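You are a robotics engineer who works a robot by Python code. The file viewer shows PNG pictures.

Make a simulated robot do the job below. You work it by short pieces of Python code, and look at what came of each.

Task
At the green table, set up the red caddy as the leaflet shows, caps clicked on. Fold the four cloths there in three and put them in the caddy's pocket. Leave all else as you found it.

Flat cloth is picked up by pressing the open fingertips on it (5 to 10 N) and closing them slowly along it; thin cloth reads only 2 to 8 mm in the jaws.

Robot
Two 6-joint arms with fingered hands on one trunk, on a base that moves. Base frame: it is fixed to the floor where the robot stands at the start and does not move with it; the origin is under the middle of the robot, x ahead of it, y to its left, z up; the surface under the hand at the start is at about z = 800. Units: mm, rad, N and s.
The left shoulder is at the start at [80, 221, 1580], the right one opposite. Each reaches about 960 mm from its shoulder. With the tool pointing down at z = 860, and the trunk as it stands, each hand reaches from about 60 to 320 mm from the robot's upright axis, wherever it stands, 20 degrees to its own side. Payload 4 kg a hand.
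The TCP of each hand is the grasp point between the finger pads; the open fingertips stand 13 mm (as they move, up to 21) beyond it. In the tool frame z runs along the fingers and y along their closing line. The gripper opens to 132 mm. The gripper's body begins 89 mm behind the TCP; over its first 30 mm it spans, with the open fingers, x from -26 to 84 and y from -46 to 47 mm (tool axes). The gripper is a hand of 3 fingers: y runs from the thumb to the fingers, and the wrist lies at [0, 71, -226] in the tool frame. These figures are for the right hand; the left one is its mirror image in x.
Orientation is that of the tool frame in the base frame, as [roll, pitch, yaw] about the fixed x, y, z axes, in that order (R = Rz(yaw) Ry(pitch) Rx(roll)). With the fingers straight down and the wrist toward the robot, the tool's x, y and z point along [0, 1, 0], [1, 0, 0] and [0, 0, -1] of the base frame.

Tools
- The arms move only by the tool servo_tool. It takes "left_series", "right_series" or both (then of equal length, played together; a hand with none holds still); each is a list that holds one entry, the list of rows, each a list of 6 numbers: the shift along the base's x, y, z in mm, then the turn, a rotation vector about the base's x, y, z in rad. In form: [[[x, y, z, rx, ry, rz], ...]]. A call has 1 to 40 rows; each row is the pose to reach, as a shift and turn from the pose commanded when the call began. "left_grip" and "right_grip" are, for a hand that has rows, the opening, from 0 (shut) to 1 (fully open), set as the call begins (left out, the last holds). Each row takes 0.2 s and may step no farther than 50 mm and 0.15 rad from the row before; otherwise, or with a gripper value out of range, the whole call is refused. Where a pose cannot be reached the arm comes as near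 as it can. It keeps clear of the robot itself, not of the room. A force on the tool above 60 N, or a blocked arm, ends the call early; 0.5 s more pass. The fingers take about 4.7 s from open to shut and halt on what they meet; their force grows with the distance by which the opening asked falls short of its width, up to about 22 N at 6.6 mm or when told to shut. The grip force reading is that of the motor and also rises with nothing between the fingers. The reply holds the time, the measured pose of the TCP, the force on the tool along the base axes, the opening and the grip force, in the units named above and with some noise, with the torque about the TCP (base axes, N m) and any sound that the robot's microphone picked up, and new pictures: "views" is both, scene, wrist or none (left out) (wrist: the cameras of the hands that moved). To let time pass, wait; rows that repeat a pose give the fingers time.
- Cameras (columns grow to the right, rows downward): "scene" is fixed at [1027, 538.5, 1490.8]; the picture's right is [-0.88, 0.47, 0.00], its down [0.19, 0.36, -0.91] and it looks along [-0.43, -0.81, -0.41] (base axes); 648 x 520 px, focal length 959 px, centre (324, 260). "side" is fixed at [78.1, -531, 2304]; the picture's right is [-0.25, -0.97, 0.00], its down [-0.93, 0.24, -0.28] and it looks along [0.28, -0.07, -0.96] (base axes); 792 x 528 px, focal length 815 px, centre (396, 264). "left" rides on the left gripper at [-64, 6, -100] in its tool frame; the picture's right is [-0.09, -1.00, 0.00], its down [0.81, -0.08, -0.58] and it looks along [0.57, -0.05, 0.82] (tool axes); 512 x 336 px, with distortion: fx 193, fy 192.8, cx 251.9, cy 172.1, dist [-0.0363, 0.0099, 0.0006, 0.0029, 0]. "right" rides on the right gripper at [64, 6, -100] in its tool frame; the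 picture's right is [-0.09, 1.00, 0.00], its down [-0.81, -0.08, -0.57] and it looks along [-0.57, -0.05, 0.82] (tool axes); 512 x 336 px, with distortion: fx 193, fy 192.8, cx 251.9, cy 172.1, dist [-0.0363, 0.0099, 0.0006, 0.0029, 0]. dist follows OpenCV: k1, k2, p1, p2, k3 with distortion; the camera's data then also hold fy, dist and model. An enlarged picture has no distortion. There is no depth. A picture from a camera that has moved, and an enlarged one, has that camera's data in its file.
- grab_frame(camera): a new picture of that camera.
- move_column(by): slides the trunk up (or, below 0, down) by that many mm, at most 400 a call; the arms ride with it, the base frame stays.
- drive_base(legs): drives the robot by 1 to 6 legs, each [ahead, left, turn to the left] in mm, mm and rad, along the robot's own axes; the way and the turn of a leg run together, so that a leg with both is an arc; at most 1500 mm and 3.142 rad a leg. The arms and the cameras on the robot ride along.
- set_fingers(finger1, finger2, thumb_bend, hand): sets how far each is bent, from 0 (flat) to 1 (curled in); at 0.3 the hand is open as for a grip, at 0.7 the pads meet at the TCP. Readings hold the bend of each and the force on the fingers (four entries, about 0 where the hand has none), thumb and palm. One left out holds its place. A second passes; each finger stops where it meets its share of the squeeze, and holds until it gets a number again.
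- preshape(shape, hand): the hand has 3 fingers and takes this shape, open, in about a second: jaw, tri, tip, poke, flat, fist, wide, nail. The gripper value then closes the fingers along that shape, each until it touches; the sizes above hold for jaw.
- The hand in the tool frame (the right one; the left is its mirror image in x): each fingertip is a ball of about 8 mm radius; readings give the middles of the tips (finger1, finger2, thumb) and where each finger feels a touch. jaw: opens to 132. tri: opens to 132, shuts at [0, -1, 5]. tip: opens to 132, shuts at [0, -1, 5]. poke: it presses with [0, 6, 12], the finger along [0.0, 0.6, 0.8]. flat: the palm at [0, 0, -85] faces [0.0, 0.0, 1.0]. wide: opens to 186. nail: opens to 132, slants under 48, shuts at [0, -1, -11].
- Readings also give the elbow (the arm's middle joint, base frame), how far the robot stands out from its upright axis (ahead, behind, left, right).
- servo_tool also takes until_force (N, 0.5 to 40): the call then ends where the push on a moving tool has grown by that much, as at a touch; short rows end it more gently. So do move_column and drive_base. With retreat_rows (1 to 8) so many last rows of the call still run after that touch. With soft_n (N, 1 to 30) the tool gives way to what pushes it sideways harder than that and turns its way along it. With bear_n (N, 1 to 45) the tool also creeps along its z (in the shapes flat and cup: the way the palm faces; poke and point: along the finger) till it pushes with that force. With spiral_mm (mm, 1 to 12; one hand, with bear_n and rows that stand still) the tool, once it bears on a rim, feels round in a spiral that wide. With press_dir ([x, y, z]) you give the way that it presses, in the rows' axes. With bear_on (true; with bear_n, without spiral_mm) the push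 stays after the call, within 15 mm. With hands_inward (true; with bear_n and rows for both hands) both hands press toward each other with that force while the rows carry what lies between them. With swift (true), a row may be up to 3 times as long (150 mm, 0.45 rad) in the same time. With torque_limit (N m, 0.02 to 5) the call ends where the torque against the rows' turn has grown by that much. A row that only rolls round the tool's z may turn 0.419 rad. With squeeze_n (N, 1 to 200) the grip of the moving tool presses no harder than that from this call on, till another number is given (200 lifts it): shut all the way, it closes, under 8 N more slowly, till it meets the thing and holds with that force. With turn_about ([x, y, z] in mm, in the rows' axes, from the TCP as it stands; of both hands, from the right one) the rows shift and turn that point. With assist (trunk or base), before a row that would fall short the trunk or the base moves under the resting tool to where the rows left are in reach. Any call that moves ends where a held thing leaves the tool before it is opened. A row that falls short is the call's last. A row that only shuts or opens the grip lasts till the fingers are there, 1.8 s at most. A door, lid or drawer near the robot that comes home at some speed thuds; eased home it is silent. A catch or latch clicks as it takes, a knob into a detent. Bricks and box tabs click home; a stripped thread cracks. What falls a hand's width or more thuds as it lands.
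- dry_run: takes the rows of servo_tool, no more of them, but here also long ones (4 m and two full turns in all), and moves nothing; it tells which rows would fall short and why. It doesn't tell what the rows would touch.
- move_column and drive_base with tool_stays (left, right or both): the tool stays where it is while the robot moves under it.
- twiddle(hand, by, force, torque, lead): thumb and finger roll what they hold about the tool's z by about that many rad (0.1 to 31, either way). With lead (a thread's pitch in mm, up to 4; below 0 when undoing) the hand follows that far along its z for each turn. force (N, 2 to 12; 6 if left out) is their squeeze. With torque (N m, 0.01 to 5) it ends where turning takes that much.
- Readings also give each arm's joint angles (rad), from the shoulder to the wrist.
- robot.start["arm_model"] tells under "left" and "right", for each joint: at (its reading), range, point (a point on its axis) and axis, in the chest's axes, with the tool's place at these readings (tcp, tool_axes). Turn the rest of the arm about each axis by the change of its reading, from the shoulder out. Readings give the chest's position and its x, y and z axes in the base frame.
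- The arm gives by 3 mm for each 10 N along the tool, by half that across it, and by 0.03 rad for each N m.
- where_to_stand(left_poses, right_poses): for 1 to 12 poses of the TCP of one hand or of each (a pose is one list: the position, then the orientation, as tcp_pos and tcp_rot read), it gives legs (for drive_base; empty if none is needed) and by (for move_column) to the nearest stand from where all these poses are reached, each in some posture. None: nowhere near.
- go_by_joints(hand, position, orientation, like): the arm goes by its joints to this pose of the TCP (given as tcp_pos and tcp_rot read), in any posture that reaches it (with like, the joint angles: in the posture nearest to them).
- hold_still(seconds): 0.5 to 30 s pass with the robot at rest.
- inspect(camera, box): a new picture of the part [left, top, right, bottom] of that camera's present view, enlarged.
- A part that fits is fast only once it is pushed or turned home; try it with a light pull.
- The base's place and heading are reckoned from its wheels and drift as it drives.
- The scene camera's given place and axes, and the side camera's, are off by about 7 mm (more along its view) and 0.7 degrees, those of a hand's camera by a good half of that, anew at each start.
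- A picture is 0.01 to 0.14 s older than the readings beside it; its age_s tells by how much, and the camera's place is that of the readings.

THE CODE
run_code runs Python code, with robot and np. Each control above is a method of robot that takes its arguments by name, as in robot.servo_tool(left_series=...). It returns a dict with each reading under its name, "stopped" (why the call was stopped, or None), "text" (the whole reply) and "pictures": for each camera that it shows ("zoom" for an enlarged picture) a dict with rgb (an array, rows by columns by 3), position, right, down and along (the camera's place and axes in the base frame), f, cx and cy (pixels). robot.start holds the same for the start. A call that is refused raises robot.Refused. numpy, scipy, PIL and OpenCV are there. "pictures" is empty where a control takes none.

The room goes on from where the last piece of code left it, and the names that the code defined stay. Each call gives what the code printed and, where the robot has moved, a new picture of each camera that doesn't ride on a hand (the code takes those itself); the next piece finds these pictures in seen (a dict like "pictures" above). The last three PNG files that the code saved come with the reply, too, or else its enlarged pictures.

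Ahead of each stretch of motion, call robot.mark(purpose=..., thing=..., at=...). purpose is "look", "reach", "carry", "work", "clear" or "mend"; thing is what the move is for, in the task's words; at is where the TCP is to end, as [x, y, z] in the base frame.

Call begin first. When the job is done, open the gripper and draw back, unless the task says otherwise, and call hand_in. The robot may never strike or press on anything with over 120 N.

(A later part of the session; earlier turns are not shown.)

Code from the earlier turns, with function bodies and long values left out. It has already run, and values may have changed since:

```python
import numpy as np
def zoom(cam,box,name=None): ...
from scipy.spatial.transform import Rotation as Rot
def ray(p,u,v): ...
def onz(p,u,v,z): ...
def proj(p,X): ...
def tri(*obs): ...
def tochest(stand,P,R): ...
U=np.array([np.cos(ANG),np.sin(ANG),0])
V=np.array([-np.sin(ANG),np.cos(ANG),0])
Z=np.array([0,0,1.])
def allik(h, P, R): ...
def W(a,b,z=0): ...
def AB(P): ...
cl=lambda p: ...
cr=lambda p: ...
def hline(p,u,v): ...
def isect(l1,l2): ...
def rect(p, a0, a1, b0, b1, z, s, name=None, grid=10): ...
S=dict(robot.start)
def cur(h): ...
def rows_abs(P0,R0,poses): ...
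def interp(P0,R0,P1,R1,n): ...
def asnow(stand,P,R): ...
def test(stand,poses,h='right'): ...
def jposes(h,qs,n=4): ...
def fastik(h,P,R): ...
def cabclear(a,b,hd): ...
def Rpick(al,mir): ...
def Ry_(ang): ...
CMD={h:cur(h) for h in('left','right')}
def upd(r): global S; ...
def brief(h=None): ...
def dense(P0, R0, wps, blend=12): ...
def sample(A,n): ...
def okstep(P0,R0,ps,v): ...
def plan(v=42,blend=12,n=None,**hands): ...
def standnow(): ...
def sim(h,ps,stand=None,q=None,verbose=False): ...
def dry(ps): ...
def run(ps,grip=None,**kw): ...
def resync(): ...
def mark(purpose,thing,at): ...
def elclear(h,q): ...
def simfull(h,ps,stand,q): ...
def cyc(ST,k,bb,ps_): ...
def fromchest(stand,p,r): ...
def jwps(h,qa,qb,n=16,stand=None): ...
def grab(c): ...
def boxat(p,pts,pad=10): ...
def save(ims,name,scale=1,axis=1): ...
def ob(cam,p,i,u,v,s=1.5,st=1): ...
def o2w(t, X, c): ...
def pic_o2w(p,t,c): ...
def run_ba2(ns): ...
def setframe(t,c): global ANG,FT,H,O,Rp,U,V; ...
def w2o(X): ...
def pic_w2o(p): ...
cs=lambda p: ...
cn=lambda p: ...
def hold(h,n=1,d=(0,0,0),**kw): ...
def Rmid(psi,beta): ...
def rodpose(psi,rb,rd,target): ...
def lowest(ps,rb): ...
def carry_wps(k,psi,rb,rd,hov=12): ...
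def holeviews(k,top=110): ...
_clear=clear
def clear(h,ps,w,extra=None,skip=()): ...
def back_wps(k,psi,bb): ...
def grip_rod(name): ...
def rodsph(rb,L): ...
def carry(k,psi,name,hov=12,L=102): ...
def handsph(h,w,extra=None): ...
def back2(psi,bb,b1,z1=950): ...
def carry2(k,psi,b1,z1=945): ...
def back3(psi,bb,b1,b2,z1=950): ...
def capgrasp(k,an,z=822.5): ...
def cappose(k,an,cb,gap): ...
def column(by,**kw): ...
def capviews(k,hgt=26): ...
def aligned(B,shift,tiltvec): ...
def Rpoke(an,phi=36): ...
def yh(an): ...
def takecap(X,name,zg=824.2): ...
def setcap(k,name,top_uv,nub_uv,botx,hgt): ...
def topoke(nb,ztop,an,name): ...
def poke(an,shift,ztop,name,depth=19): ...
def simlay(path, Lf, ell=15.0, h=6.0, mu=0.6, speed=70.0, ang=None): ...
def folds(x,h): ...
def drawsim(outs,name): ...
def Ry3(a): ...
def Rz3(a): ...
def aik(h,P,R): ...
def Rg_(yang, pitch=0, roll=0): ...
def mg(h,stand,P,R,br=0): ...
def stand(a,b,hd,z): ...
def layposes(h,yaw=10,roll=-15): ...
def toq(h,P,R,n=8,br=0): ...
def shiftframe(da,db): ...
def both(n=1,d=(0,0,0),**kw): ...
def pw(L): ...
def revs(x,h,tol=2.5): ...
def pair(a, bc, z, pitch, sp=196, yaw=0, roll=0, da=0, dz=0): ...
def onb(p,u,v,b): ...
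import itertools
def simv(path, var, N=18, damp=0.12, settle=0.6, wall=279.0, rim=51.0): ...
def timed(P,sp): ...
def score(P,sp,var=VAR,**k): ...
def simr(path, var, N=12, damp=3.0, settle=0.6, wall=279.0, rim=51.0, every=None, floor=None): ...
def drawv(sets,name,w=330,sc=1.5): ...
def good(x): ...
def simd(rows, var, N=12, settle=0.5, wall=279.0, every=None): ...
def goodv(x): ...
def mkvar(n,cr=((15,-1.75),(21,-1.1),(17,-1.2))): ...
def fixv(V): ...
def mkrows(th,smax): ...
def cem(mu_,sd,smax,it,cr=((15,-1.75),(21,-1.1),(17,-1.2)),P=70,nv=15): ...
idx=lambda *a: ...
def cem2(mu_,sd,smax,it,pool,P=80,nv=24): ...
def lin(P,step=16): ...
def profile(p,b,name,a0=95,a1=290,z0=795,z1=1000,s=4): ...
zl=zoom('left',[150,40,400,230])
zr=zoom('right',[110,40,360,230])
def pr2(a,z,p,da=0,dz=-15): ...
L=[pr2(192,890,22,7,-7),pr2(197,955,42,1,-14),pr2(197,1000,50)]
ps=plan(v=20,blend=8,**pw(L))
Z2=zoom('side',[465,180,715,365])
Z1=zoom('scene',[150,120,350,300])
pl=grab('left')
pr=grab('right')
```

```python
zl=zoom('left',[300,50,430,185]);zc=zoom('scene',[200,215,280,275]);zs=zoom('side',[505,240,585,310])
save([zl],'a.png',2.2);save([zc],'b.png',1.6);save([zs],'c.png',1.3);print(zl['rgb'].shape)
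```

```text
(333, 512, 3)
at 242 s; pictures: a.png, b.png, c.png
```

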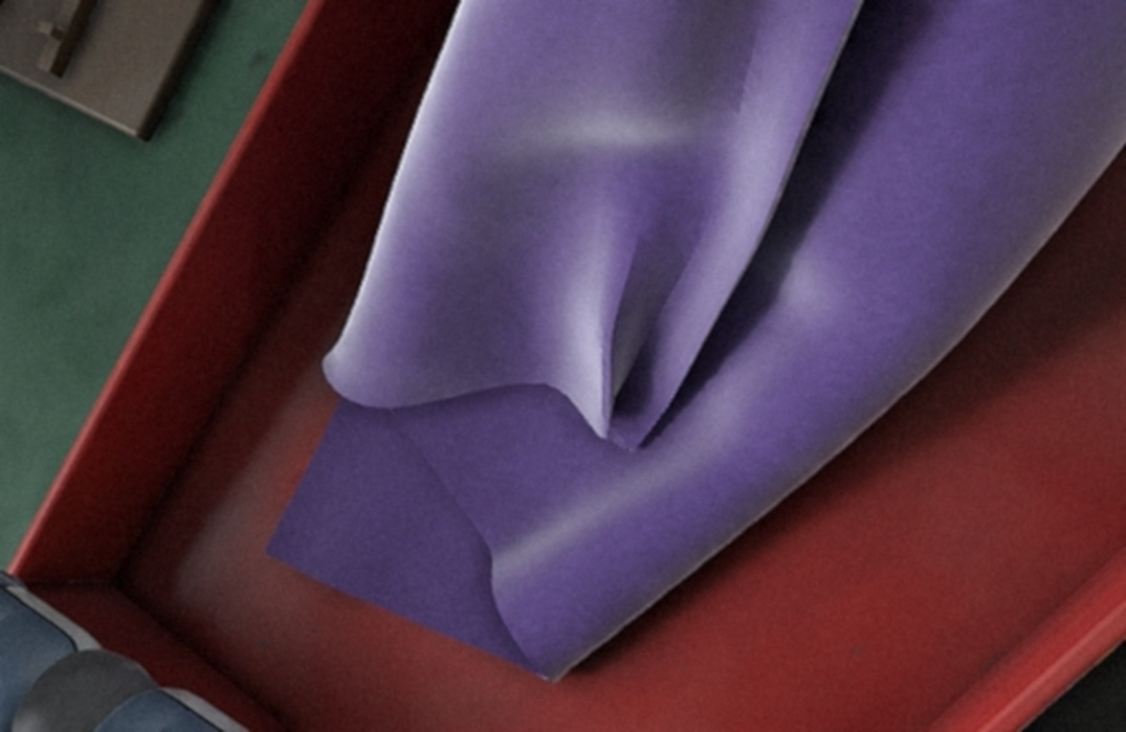

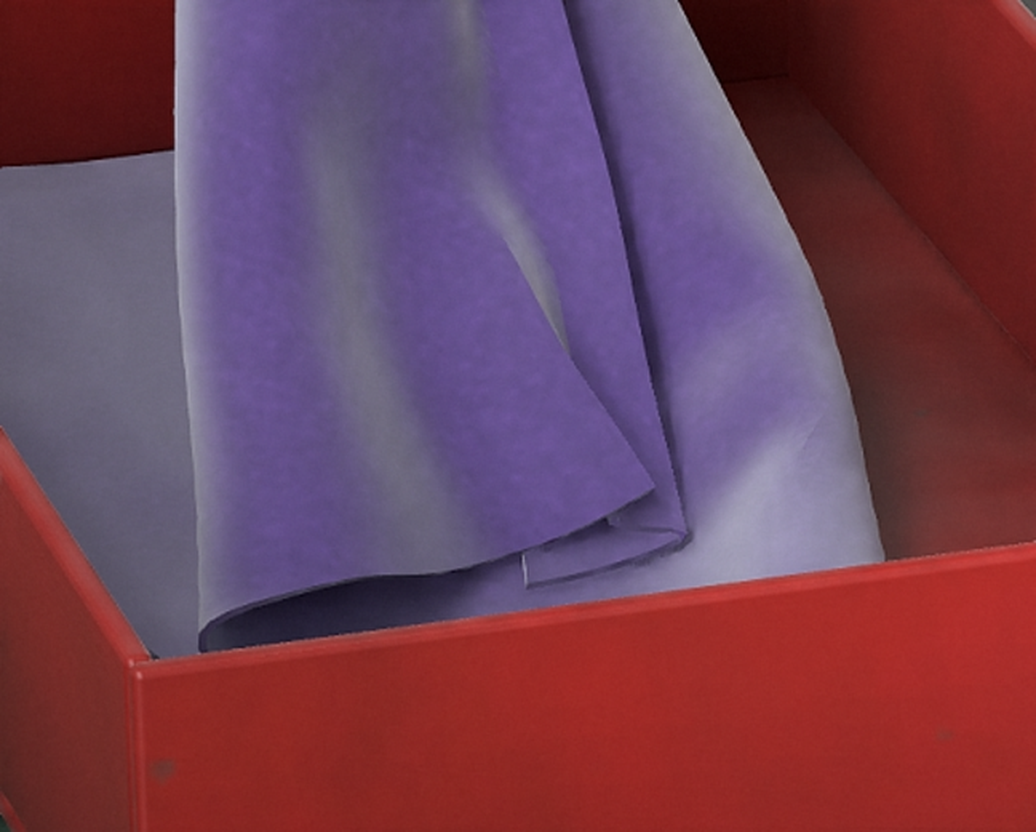

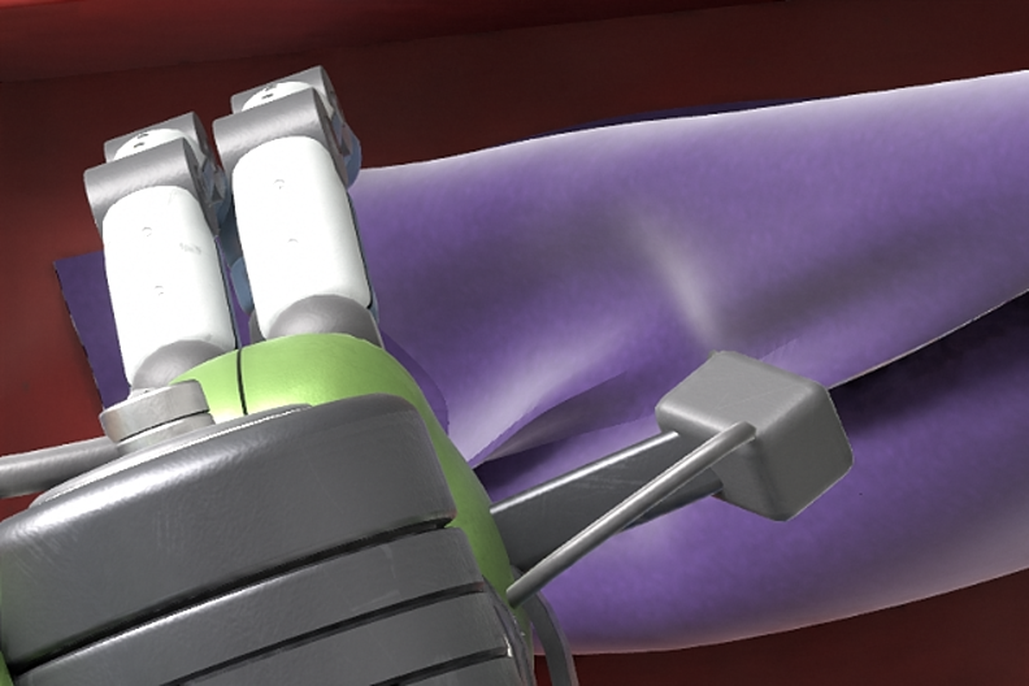

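```python
for n,(a,b) in {'A':((605,436),(654,487)),'B':((638,449),(689,538)),'F2':((325,365),(199,635)),'Astart':((645,215),(505,235)),'dimple':((620,130),(470,165))}.items():
    t=tri((cl(zl),a[0]/2.2,a[1]/2.2),(cn(zc),b[0]/1.6,b[1]/1.6));print(n,AB(t[0]),t[1:])
# top edge line: left camera and scene, by plane intersection
def edge3(p1,pts1,p2,pts2):
    out=[]
    for u,v in pts1:
        o,d=ray(p1,u,v);best=None
        for s in np.arange(50,1500,.5):
            X=o+d/np.linalg.norm(d)*s;uv=proj(p2,X).ravel();P=np.array(pts2,float);a=P[:-1];b=P[1:];t=np.clip(((uv-a)*(b-a)).sum(1)/((b-a)**2).sum(1),0,1);e=np.linalg.norm(a+t[:,None]*(b-a)-uv,axis=1).min()
            if best is None or e<best[0]: best=(e,X)
        out.append((AB(best[1]).round(1),round(best[0],1)))
    return out
print(edge3(cl(zl),np.array([(665,410),(705,335),(760,240),(805,140),(860,5)])/2.2,cn(zc),np.array([(689,538),(672,460),(650,360),(625,250),(598,120),(566,0)])/1.6))
print(AB(onz(cl(zl),267/2.2,552/2.2,806)),AB(onz(cl(zl),553/2.2,682/2.2,810)))
```

```text
A [ 184.63 -859.15  825.5 ] ([0.8, 0.8],)
B [ 179.6  -859.98  816.9 ] ([0.8, 0.8],)
F2 [ 251.49 -844.26  818.6 ] ([0.3, 0.3],)
Astart [ 196.47 -893.2   851.5 ] ([1.6, 1.6],)
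dimple [ 202.45 -900.31  861.6 ] ([5.0, 5.0],)
[(array([ 179. , -868.5,  827.2]), np.float64(0.0)), (array([ 179. , -881.7,  841.5]), np.float64(0.3)), (array([ 178.8, -896.1,  855.3]), np.float64(0.0)), (array([ 179.5, -907.5,  870. ]), np.float64(0.1)), (array([ 183.5, -923.2,  876. ]), np.float64(29.7))]
[ 241.54 -794.67  806.  ] [ 164.07 -809.62  810.  ]
at 242 s; pictures: none, as the robot has not moved
```

```python
C0=W(193,-885.5,845.5);RG0=Rg_(0,35,-45);zt=RG0[:,2]
Gp=(C0-4.5*zt,RG0);pre=(Gp[0]-32*zt,RG0)
print(aik('left',*tochest(standnow(),*Gp))[0][:2],_clear('left',[pre,Gp],36))
ps=plan(v=26,blend=8,left=[(pre[0]+35*Z+12*V,Rg_(4,38,-36)),pre]);print(len(ps['left']),sim('left',ps['left'])['worst'][:2],clear('left',ps['left'],36),dry(ps).split('\n')[0])
```

```text
(np.float64(0.5677916077255475), array([-0.86,  0.39,  0.  ,  0.94,  0.51, -0.66,  0.92])) {'table': (27, 1, 38), 'block': (19, 1, 32), 'wN': (4, 0, 32), 'wL': (14, 1, 6), 'r1': (-21, 0, 5), 'r2': (17, 0, 32)}
9 (np.float64(0.54), 0) {'block': (25, 8.75, 32), 'wN': (4, 8.75, 32), 'wL': (25, 8.75, 6), 'r1': (-21, 8.75, 5), 'r2': (17, 7.75, 32)} every row is in reach
at 242 s; pictures: scene, side
```

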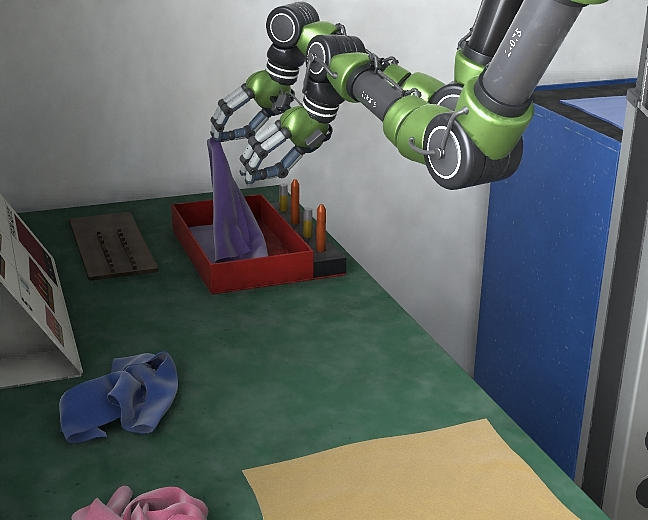

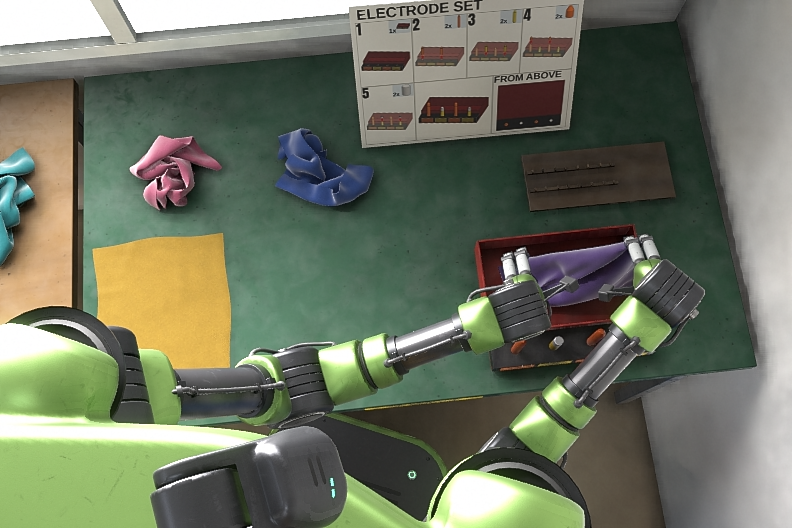

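```python
nn=.74*V+.67*Z;ee=-.67*V+.74*Z;res=[]
for yaw,p,r in itertools.product((-15,0,15,30),(10,15,20,25,30,35),(-45,-35,-25,-15,-5)):
    R=Rg_(yaw,p,r);z=R[:,2];P=C0-4.5*z
    if R[:,1]@nn<.4 or abs(R[:,1]@ee)>.3: continue
    c=_clear('left',[(P,R),(P-15*z+5*nn,R),(P-20*z+25*nn,R)],36);c.pop('table',0)
    res.append((min([v[0] for v in c.values()]+[30]),yaw,p,r,round(R[:,1]@nn,2),round(R[:,1]@ee,2),round(R[:,0]@nn,2),round(float(mg('left',standnow(),P,R)),2),{k:v[0] for k,v in c.items()}))
for r in sorted(res,key=lambda r:-r[0])[:12]: print(r)
```

```text
(30, 30, 10, -5, np.float64(0.45), np.float64(-0.26), np.float64(0.52), -1.0, {})
(30, 30, 15, -15, np.float64(0.46), np.float64(-0.3), np.float64(0.36), 0.15, {})
(30, 30, 15, -5, np.float64(0.5), np.float64(-0.21), np.float64(0.49), -1.0, {})
(29, 30, 20, -15, np.float64(0.52), np.float64(-0.26), np.float64(0.33), 0.22, {'wN': 29})
(27, 30, 20, -5, np.float64(0.56), np.float64(-0.16), np.float64(0.46), -1.0, {'wN': 27})
(23, 15, 20, -25, np.float64(0.4), np.float64(-0.11), np.float64(0.29), 0.33, {'wN': 23})
(22, 15, 20, -15, np.float64(0.42), np.float64(-0.04), np.float64(0.45), 0.08, {'wN': 22})
(22, 15, 20, -5, np.float64(0.42), np.float64(0.03), np.float64(0.59), -1.0, {'wN': 22})
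(22, 30, 25, -5, np.float64(0.61), np.float64(-0.12), np.float64(0.43), -1.0, {'wN': 22})
(21, 30, 25, -15, np.float64(0.58), np.float64(-0.22), np.float64(0.29), 0.27, {'wN': 24, 'r1': 21})
(18, 15, 25, -25, np.float64(0.48), np.float64(-0.08), np.float64(0.27), 0.39, {'wN': 18, 'r1': 23})
(18, 15, 25, -15, np.float64(0.48), np.float64(0.0), np.float64(0.43), 0.14, {'wN': 18, 'r1': 29})
at 242 s; pictures: none, as the robot has not moved
```

```python
RG0=Rg_(22,24,-22);zt=RG0[:,2];Gp=(C0-4.5*zt,RG0);pre=(Gp[0]-20*zt+22*nn,RG0)
ps=plan(v=26,blend=8,left=[(pre[0]+45*Z+22*V+5*U,Rg_(20,32,-18)),pre]);print(len(ps['left']),sim('left',ps['left'])['worst'][:2],clear('left',ps['left'],36),dry(ps).split('\n')[0])
mark('mend','purple cloth',Gp[0])
run(ps,grip={'left':.28});brief()
zl2=zoom('left',[150,40,400,230]);zc2=zoom('scene',[190,190,290,275]);save([zl2],'a.png',2);save([zc2],'b.png',1.5)
```

```text
9 (np.float64(0.52), 0) {} every row is in reach
t=244.7 stop=None
left: ab=[ 183.61 -860.41  880.6 ] F=[0.6, 0.5, -0.5] M=[-0.12, 0.04, -0.05] w=37.7 gf=0.0 ff=[0.0, 0.0, 0.0, 0.0, 0.1, 0.1] tips=[[-12.1, 27.1, 5.5], [11.1, 26.3, 5.7], [0.4, -27.1, 4.1]] q=[-0.815, 0.44, 0.0, 1.11, 0.49, -1.068, 1.368]
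right: ab=[ 196.7  -999.58  999.7 ] F=[-0.4, -1.2, -0.8] M=[0.07, -0.14, 0.17] w=0.0 gf=21.8 ff=[0.0, 0.0, 0.1, 0.1, 0.0, 0.1] tips=[[12.1, 5.3, 5.4], [-11.8, 3.6, 5.9], [-0.3, -4.4, 5.1]] q=[0.443, 0.14, 0.0, 1.859, 0.003, -1.731, -0.911]
at 245 s; pictures: scene, side, a.png, b.png
```

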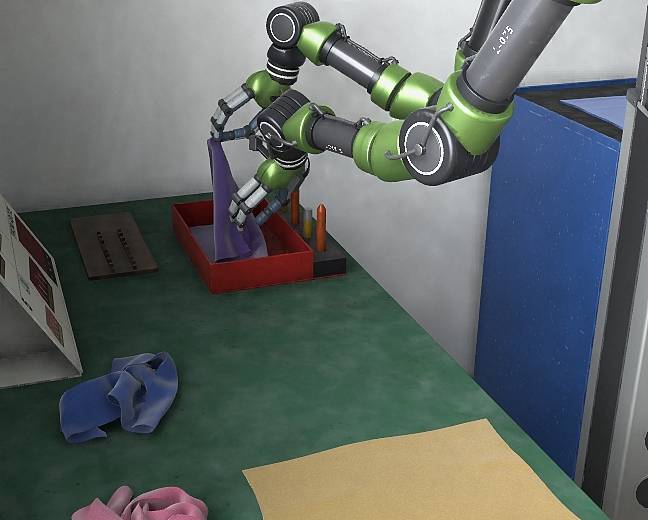

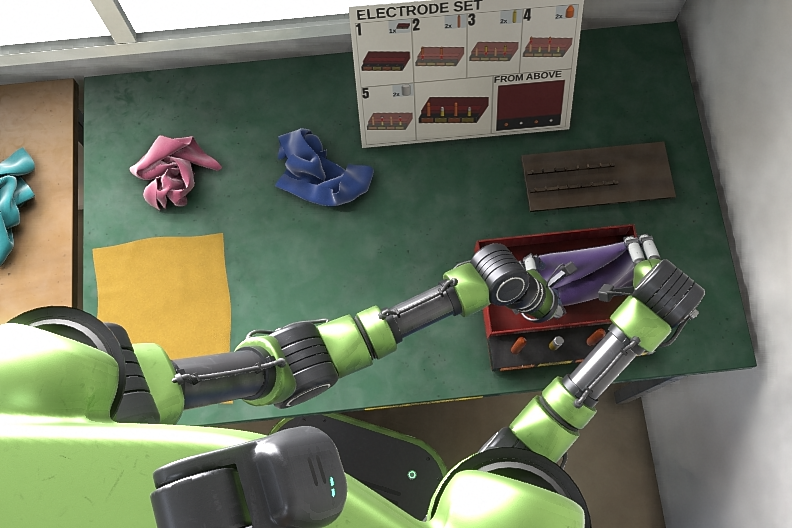

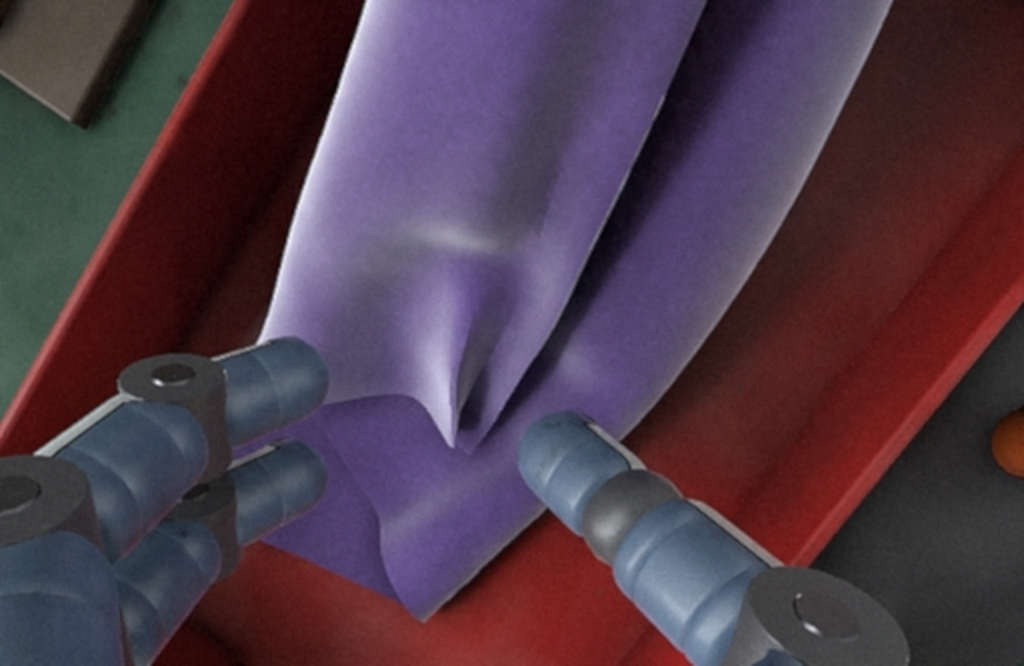

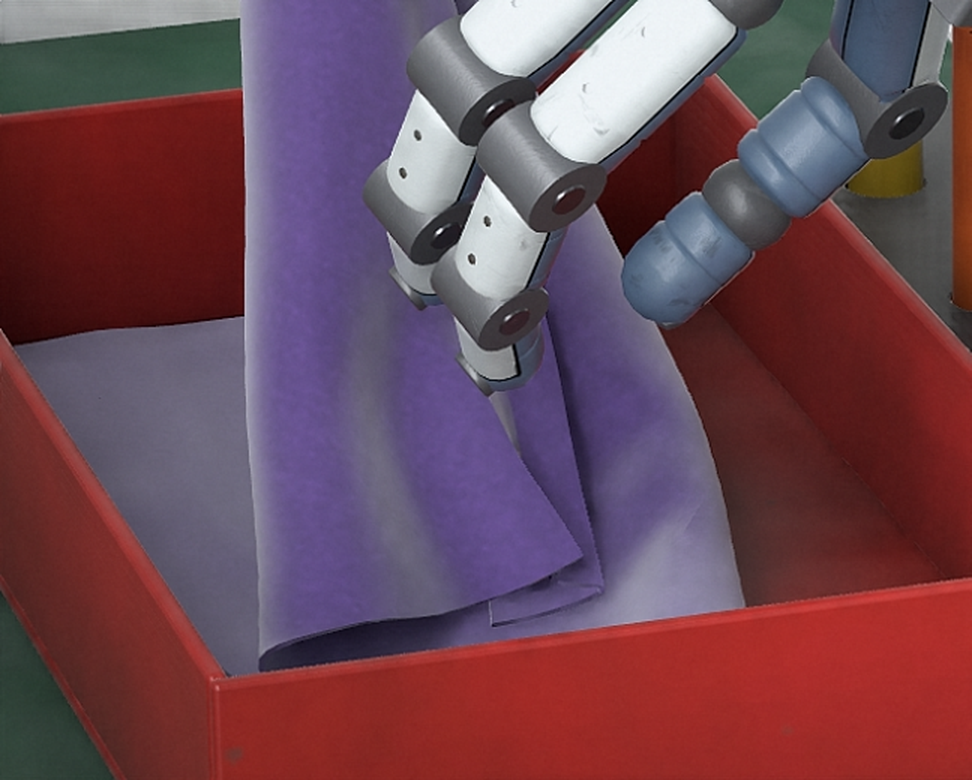

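```python
C0=W(195,-886,844);Gp=(C0-4.5*zt,RG0)
print([AB(Gp[0]+RG0@np.array(t)).round() for t in S['left_fingertips']])
ps=plan(v=12,blend=4,left=[(Gp[0]-6*U+3*nn,RG0),Gp]);print(len(ps['left']),clear('left',ps['left'],36))
run(ps);brief('left')
zl2=zoom('left',[150,40,400,230]);zc2=zoom('scene',[190,190,290,275]);save([zl2],'a.png',2);save([zc2],'b.png',1.5)
```

```text
[array([ 223., -883.,  855.]), array([ 214., -865.,  843.]), array([ 172., -899.,  838.])]
6 {'wN': (21, 4.0, 32), 'r1': (19, 3.5, 6)}
t=246.3 stop=None
left: ab=[ 193.66 -884.31  847.7 ] F=[0.6, 0.5, -0.6] M=[-0.14, 0.01, -0.04] w=37.7 gf=0.0 ff=[0.0, 0.0, 0.1, 0.1, 0.1, 0.0] tips=[[-12.1, 27.1, 5.5], [11.1, 26.3, 5.7], [0.4, -27.1, 4.1]] q=[-0.813, 0.565, 0.0, 0.805, 0.55, -0.913, 1.258]
at 246 s; pictures: scene, side, a.png, b.png
```

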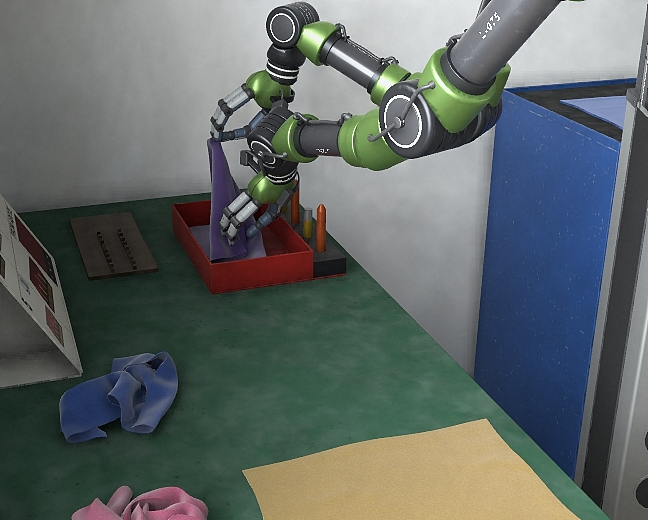

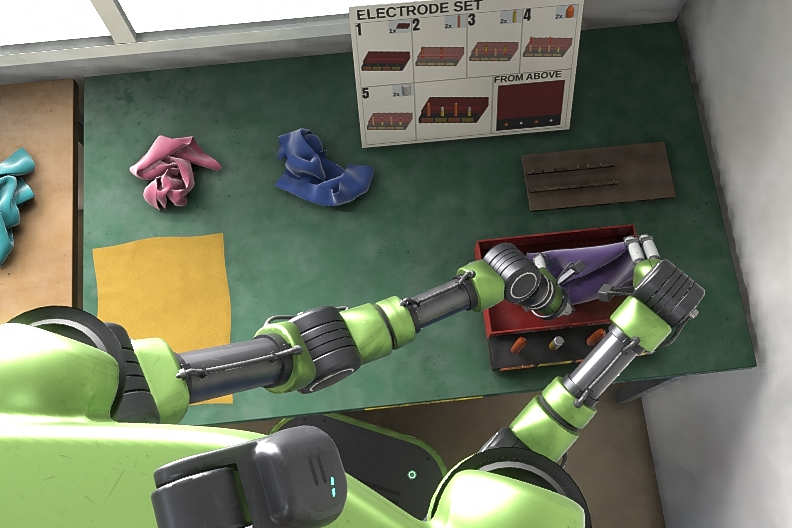

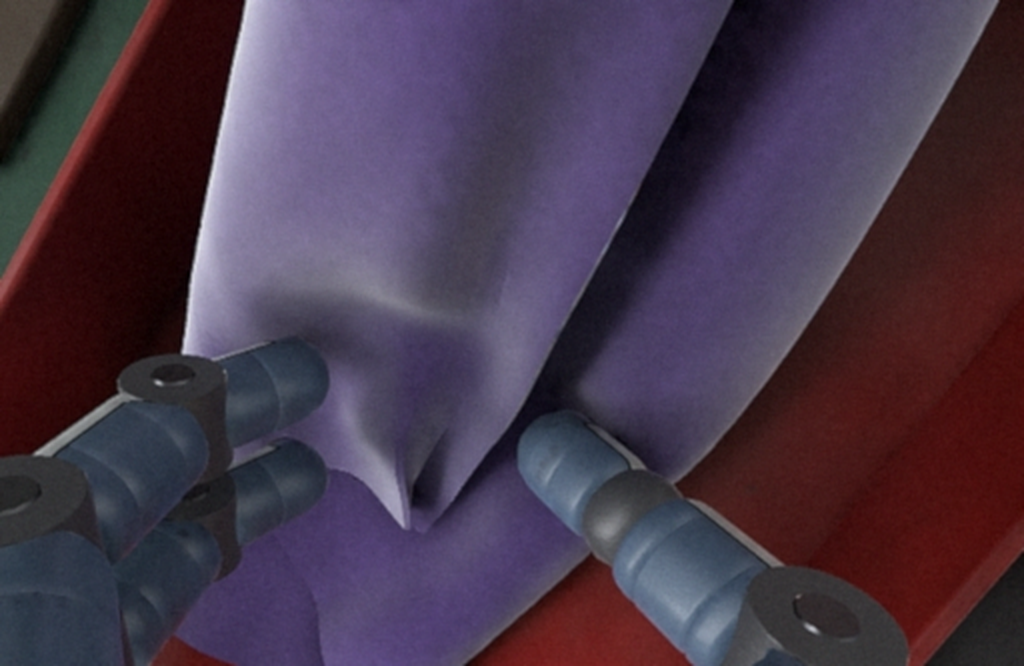

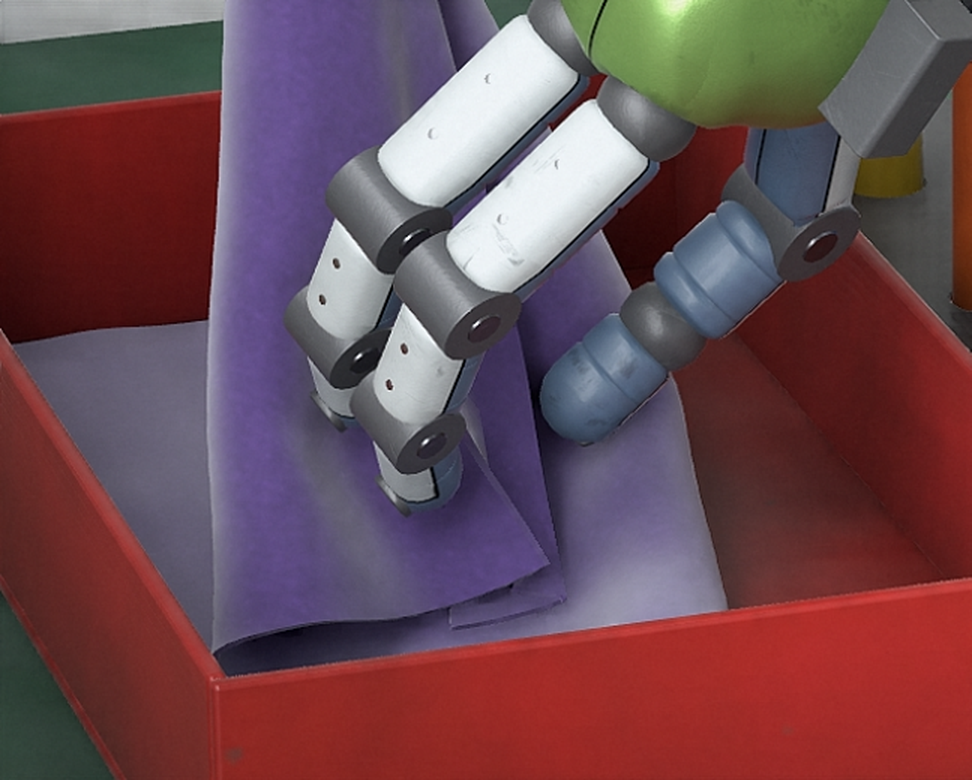

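```python
P,R=cur('left')
E=edge3(cl(zl2),np.array([(427,530),(465,485),(500,440),(530,385),(560,330)])/2,cn(zc2),np.array([(566,602),(552,530),(535,420),(520,320),(505,250)])/1.5)
for X,e in E: print(X,e,'tool',(R.T@(W(*X)-P)).round(1))
t=tri((cl(zl2),408/2,528/2),(cn(zc2),550/1.5,565/1.5));print('A',AB(t[0]),t[1],(R.T@(t[0]-P)).round(1))
```

```text
[ 185.9 -866.4  817. ] 0.0 tool [32.1 -4.2 16.6]
[ 184.3 -882.4  828.5] 0.1 tool [ 14.2 -11.   11.7]
[ 183.1 -895.8  843.7] 0.0 tool [ -3.6 -15.4   3. ]
[ 183.6 -907.   864. ] 0.1 tool [-22.7 -16.2 -10.1]
[ 184.5 -916.3  867.7] 7.2 tool [-32.3 -19.2  -9.7]
A [ 189.13 -865.06  821.4 ] [0.5, 0.5] [29.9  0.1 13.8]
at 246 s; pictures: none, as the robot has not moved
```

```python
ps=plan(v=6,left=[(CMD['left'][0]+9*zt+1*RG0[:,1],RG0)]);print(len(ps['left']),clear('left',ps['left'],36))
run(ps)
zl2=zoom('left',[150,40,400,230]);zc2=zoom('scene',[190,190,290,275]);save([zl2,zc2],'a.png',1.4)
hold('left',6,grip={'left':0});brief()
zl3=zoom('left',[150,40,400,230]);zc3=zoom('scene',[190,190,290,275]);save([zl3,zc3],'b.png',1.4)
```

```text
2 {'table': (23, 1.75, 38), 'wN': (23, 0.0, 32), 'r1': (25, 0.0, 6)}
t=250.3 stop=None
left: ab=[ 198.09 -887.    839.8 ] F=[0.0, 2.1, -0.6] M=[-0.38, -0.07, -0.06] w=0.0 gf=22.0 ff=[0.0, 0.0, 0.0, 0.0, 0.0, 0.0] tips=[[-11.8, 5.8, 5.6], [12.5, 6.8, 6.7], [0.5, -9.0, 5.0]] q=[-0.808, 0.599, 0.0, 0.724, 0.574, -0.876, 1.22]
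right: ab=[ 196.81 -999.66  999.6 ] F=[-0.3, -1.2, -0.9] M=[0.08, -0.13, 0.17] w=0.0 gf=22.3 ff=[0.0, 0.1, 0.1, 0.0, 0.0, 0.0] tips=[[12.1, 5.3, 5.4], [-11.8, 3.6, 5.9], [-0.3, -4.4, 5.1]] q=[0.443, 0.14, 0.0, 1.859, 0.003, -1.731, -0.911]
at 250 s; pictures: scene, side, a.png, b.png
```

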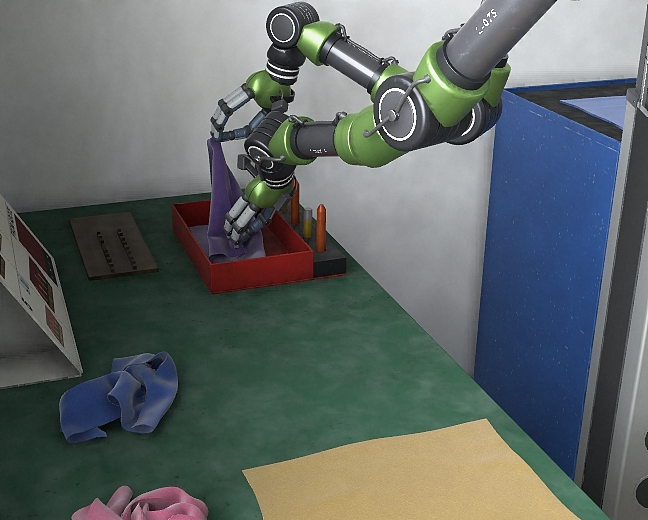

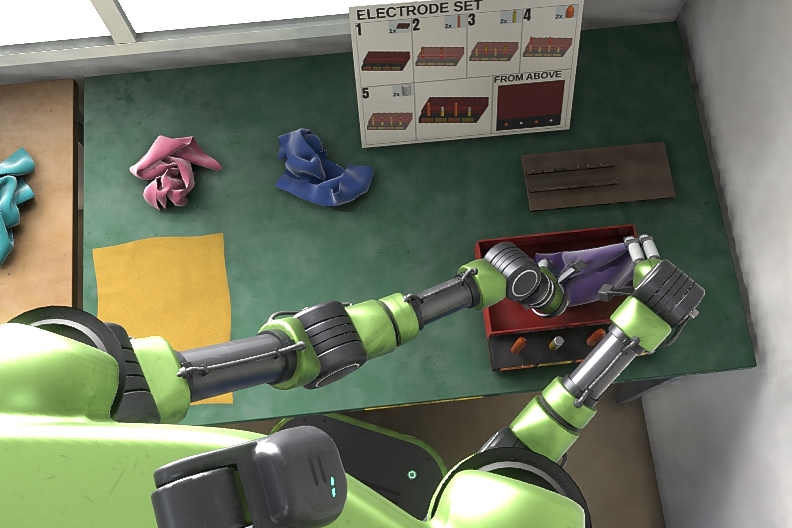

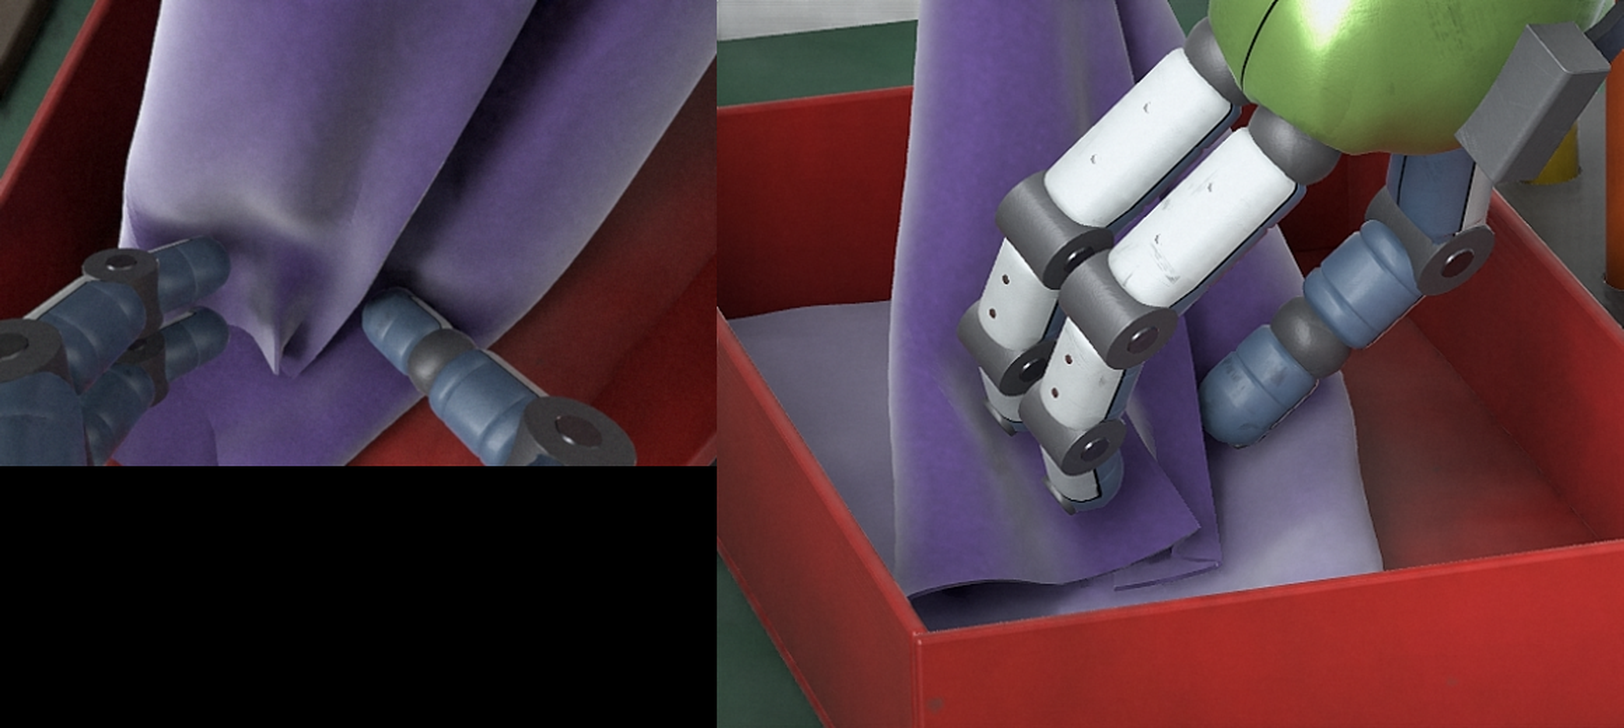

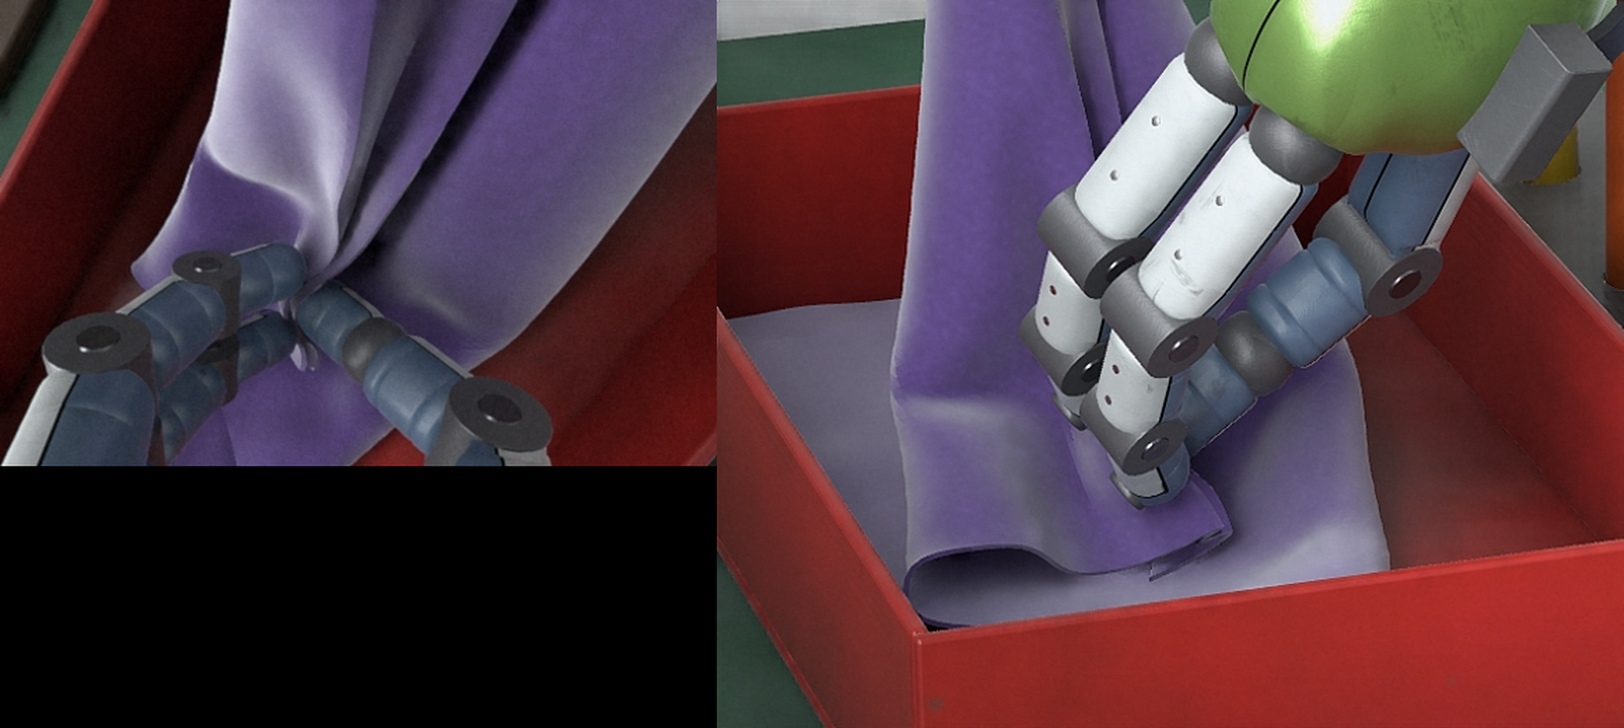

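```python
Pr=CMD['right'][0];Rl1=Rg_(10,50,-9);wp=[]
for t_ in np.linspace(0,1,6)[1:]:
    an=np.radians(35+45*t_);R=interp(Pr,RG0,Pr,Rl1,100)[int(t_*100)-1][1]
    wp.append((Pr+190*(np.sin(an)*V-np.cos(an)*Z),R))
ps=plan(v=20,blend=4,left=wp);print(len(ps['left']),sim('left',ps['left'])['worst'][:2],clear('left',ps['left'],0),dry(ps).split('\n')[0])
mark('mend','purple cloth',wp[-1][0])
run(ps);brief()
Z2=zoom('side',[465,180,715,365]);Z1=zoom('scene',[150,120,350,300]);save([Z2,Z1],'a.png',1.2)
rect(cs(Z2),90,300,-1070,-740,806,3,'b.png',grid=10)
pl=grab('left');pr=grab('right');save([pl,pr],'c.png',1.6)
```

```text
11 (np.float64(0.54), 10) {'table': (24, 0.0, 28), 'wN': (29, 0.0, 32), 'r1': (25, 1.25, 6)} every row is in reach
t=253.1 stop=None
left: ab=[ 196.91 -813.    966.2 ] F=[-0.6, 1.0, -1.1] M=[-0.2, -0.23, -0.07] w=0.0 gf=22.8 ff=[0.0, 0.1, 0.1, 0.0, 0.0, 0.0] tips=[[-11.8, 5.8, 5.6], [11.9, 6.8, 7.2], [-0.4, -7.5, 5.4]] q=[-0.974, 0.429, 0.0, 1.34, -0.131, -1.468, 1.51]
right: ab=[ 196.83 -999.76  999.6 ] F=[-0.5, -1.1, -0.9] M=[0.07, -0.17, 0.17] w=0.0 gf=21.6 ff=[0.1, 0.1, 0.1, 0.0, 0.0, 0.0] tips=[[12.1, 5.3, 5.4], [-11.8, 3.6, 5.9], [-0.3, -4.4, 5.1]] q=[0.443, 0.14, 0.0, 1.859, 0.002, -1.73, -0.911]
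at 256 s; pictures: scene, side, a.png, b.png, c.png
```

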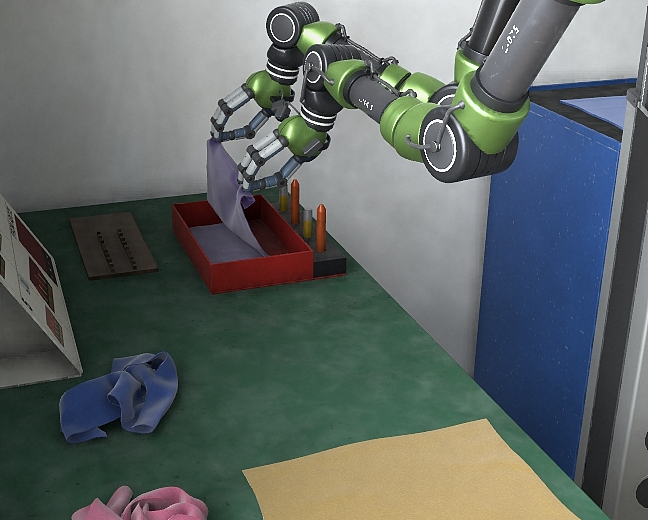

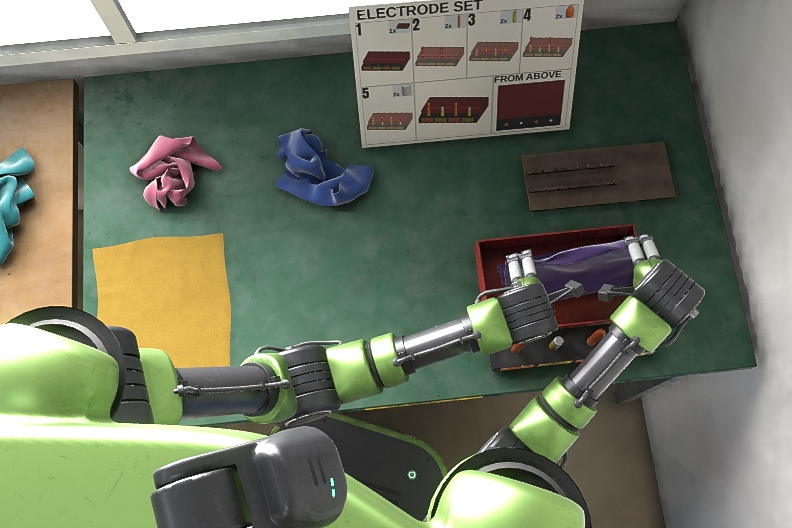

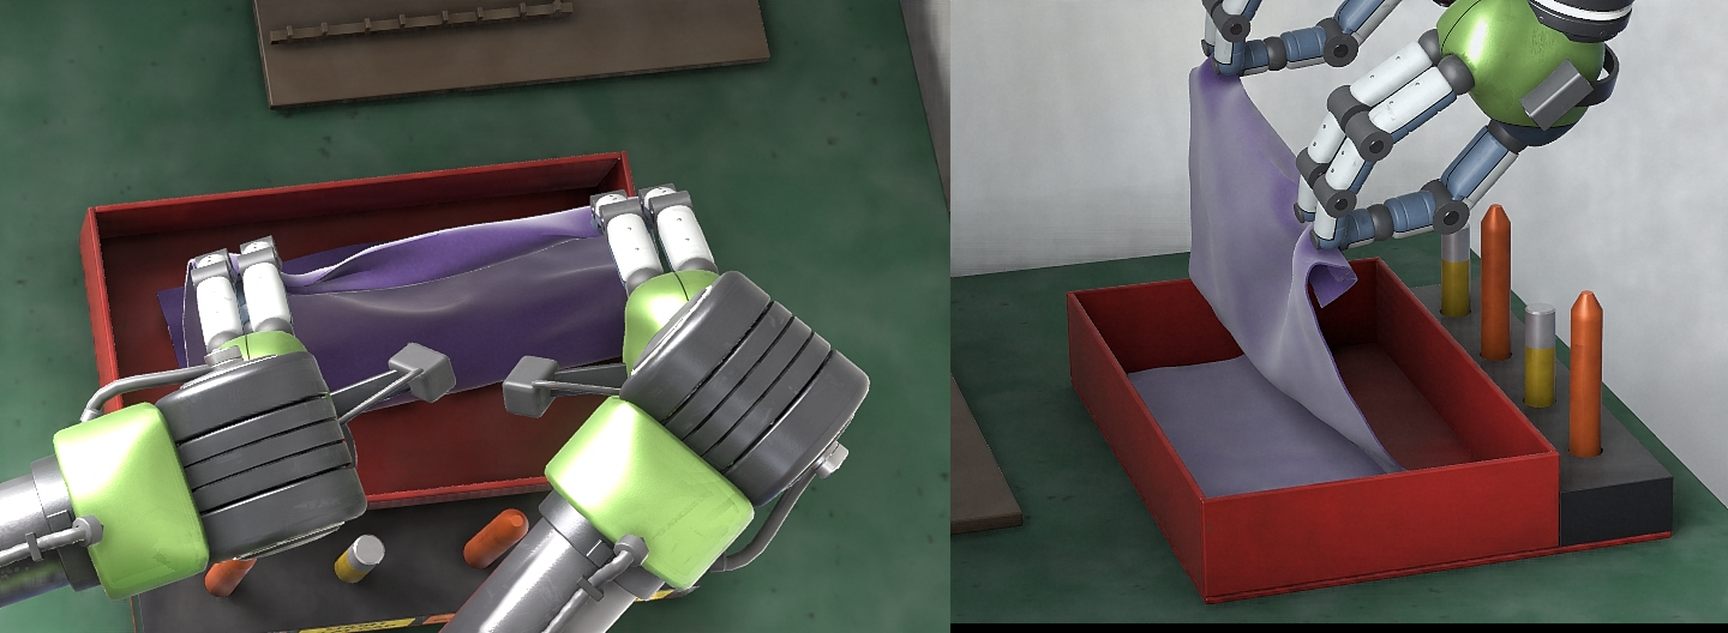

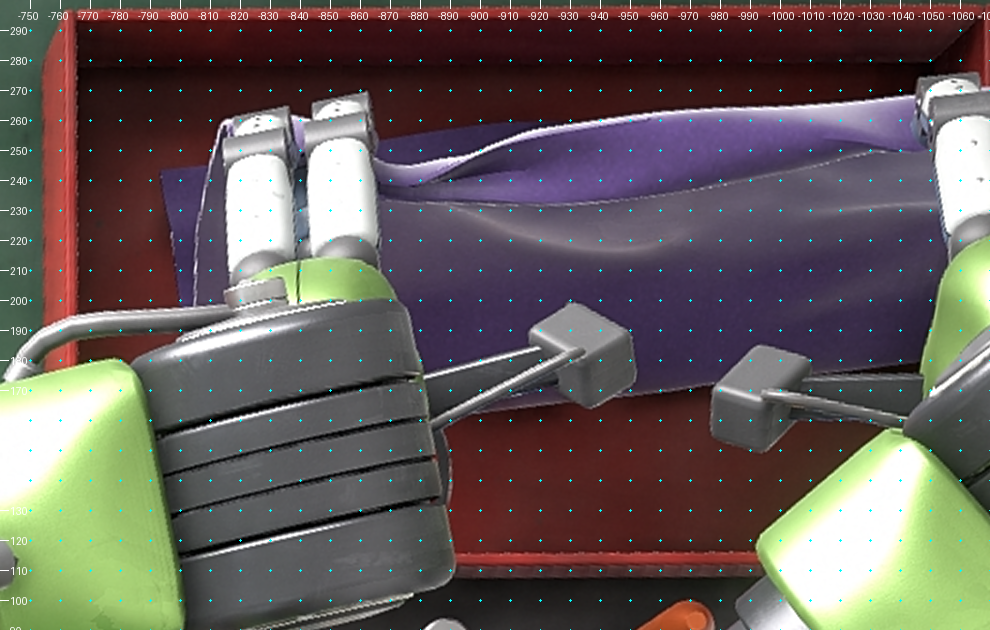

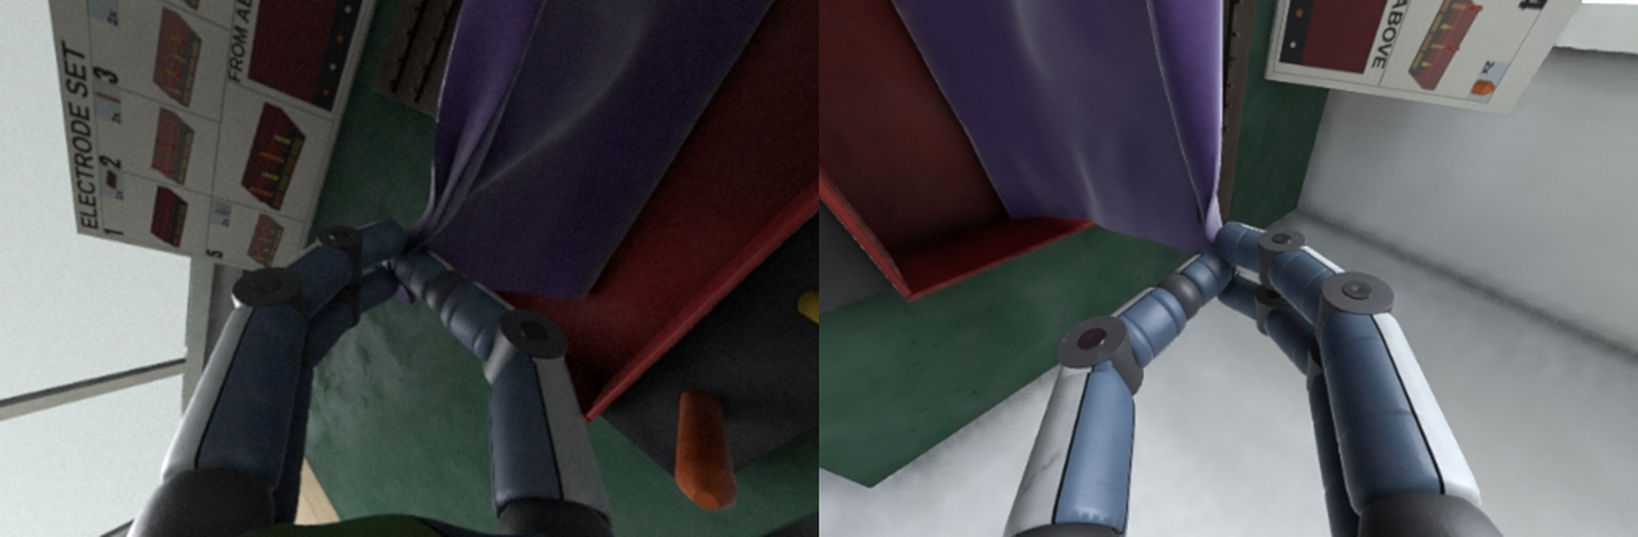

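```python
q=cn(Z1);print('scene: free R corner?',AB(onz(q,(1130-950)/1.2,373/1.2,806)),AB(onz(q,(1180-950)/1.2,365/1.2,806)),AB(onz(q,(1243-950)/1.2,355/1.2,808)))
print('right cam fold end',AB(onz(cr(pr),(1012-819.2)/1.6,220/1.6,808)),'fold',AB(onz(cr(pr),(900-819.2)/1.6,5/1.6,808)))
print('left cam fold end',AB(onz(cl(pl),587/1.6,298/1.6,808)),'fold',AB(onz(cl(pl),770/1.6,3/1.6,808)))
zc=zoom('scene',[178,190,258,250]);save([zc],'a.png',1.5);profile(cn(Z1),-1040,'b.png',z1=1010,s=3)
```

```text
scene: free R corner? [  251.11 -1047.88   806.  ] [  221.92 -1051.01   806.  ] [  185.86 -1049.91   808.  ]
right cam fold end [  178.07 -1052.94   808.  ] fold [ 166.3  -928.05  808.  ]
left cam fold end [ 153.55 -807.13  808.  ] fold [ 174.51 -981.98  808.  ]
at 258 s; pictures: a.png, b.png
```

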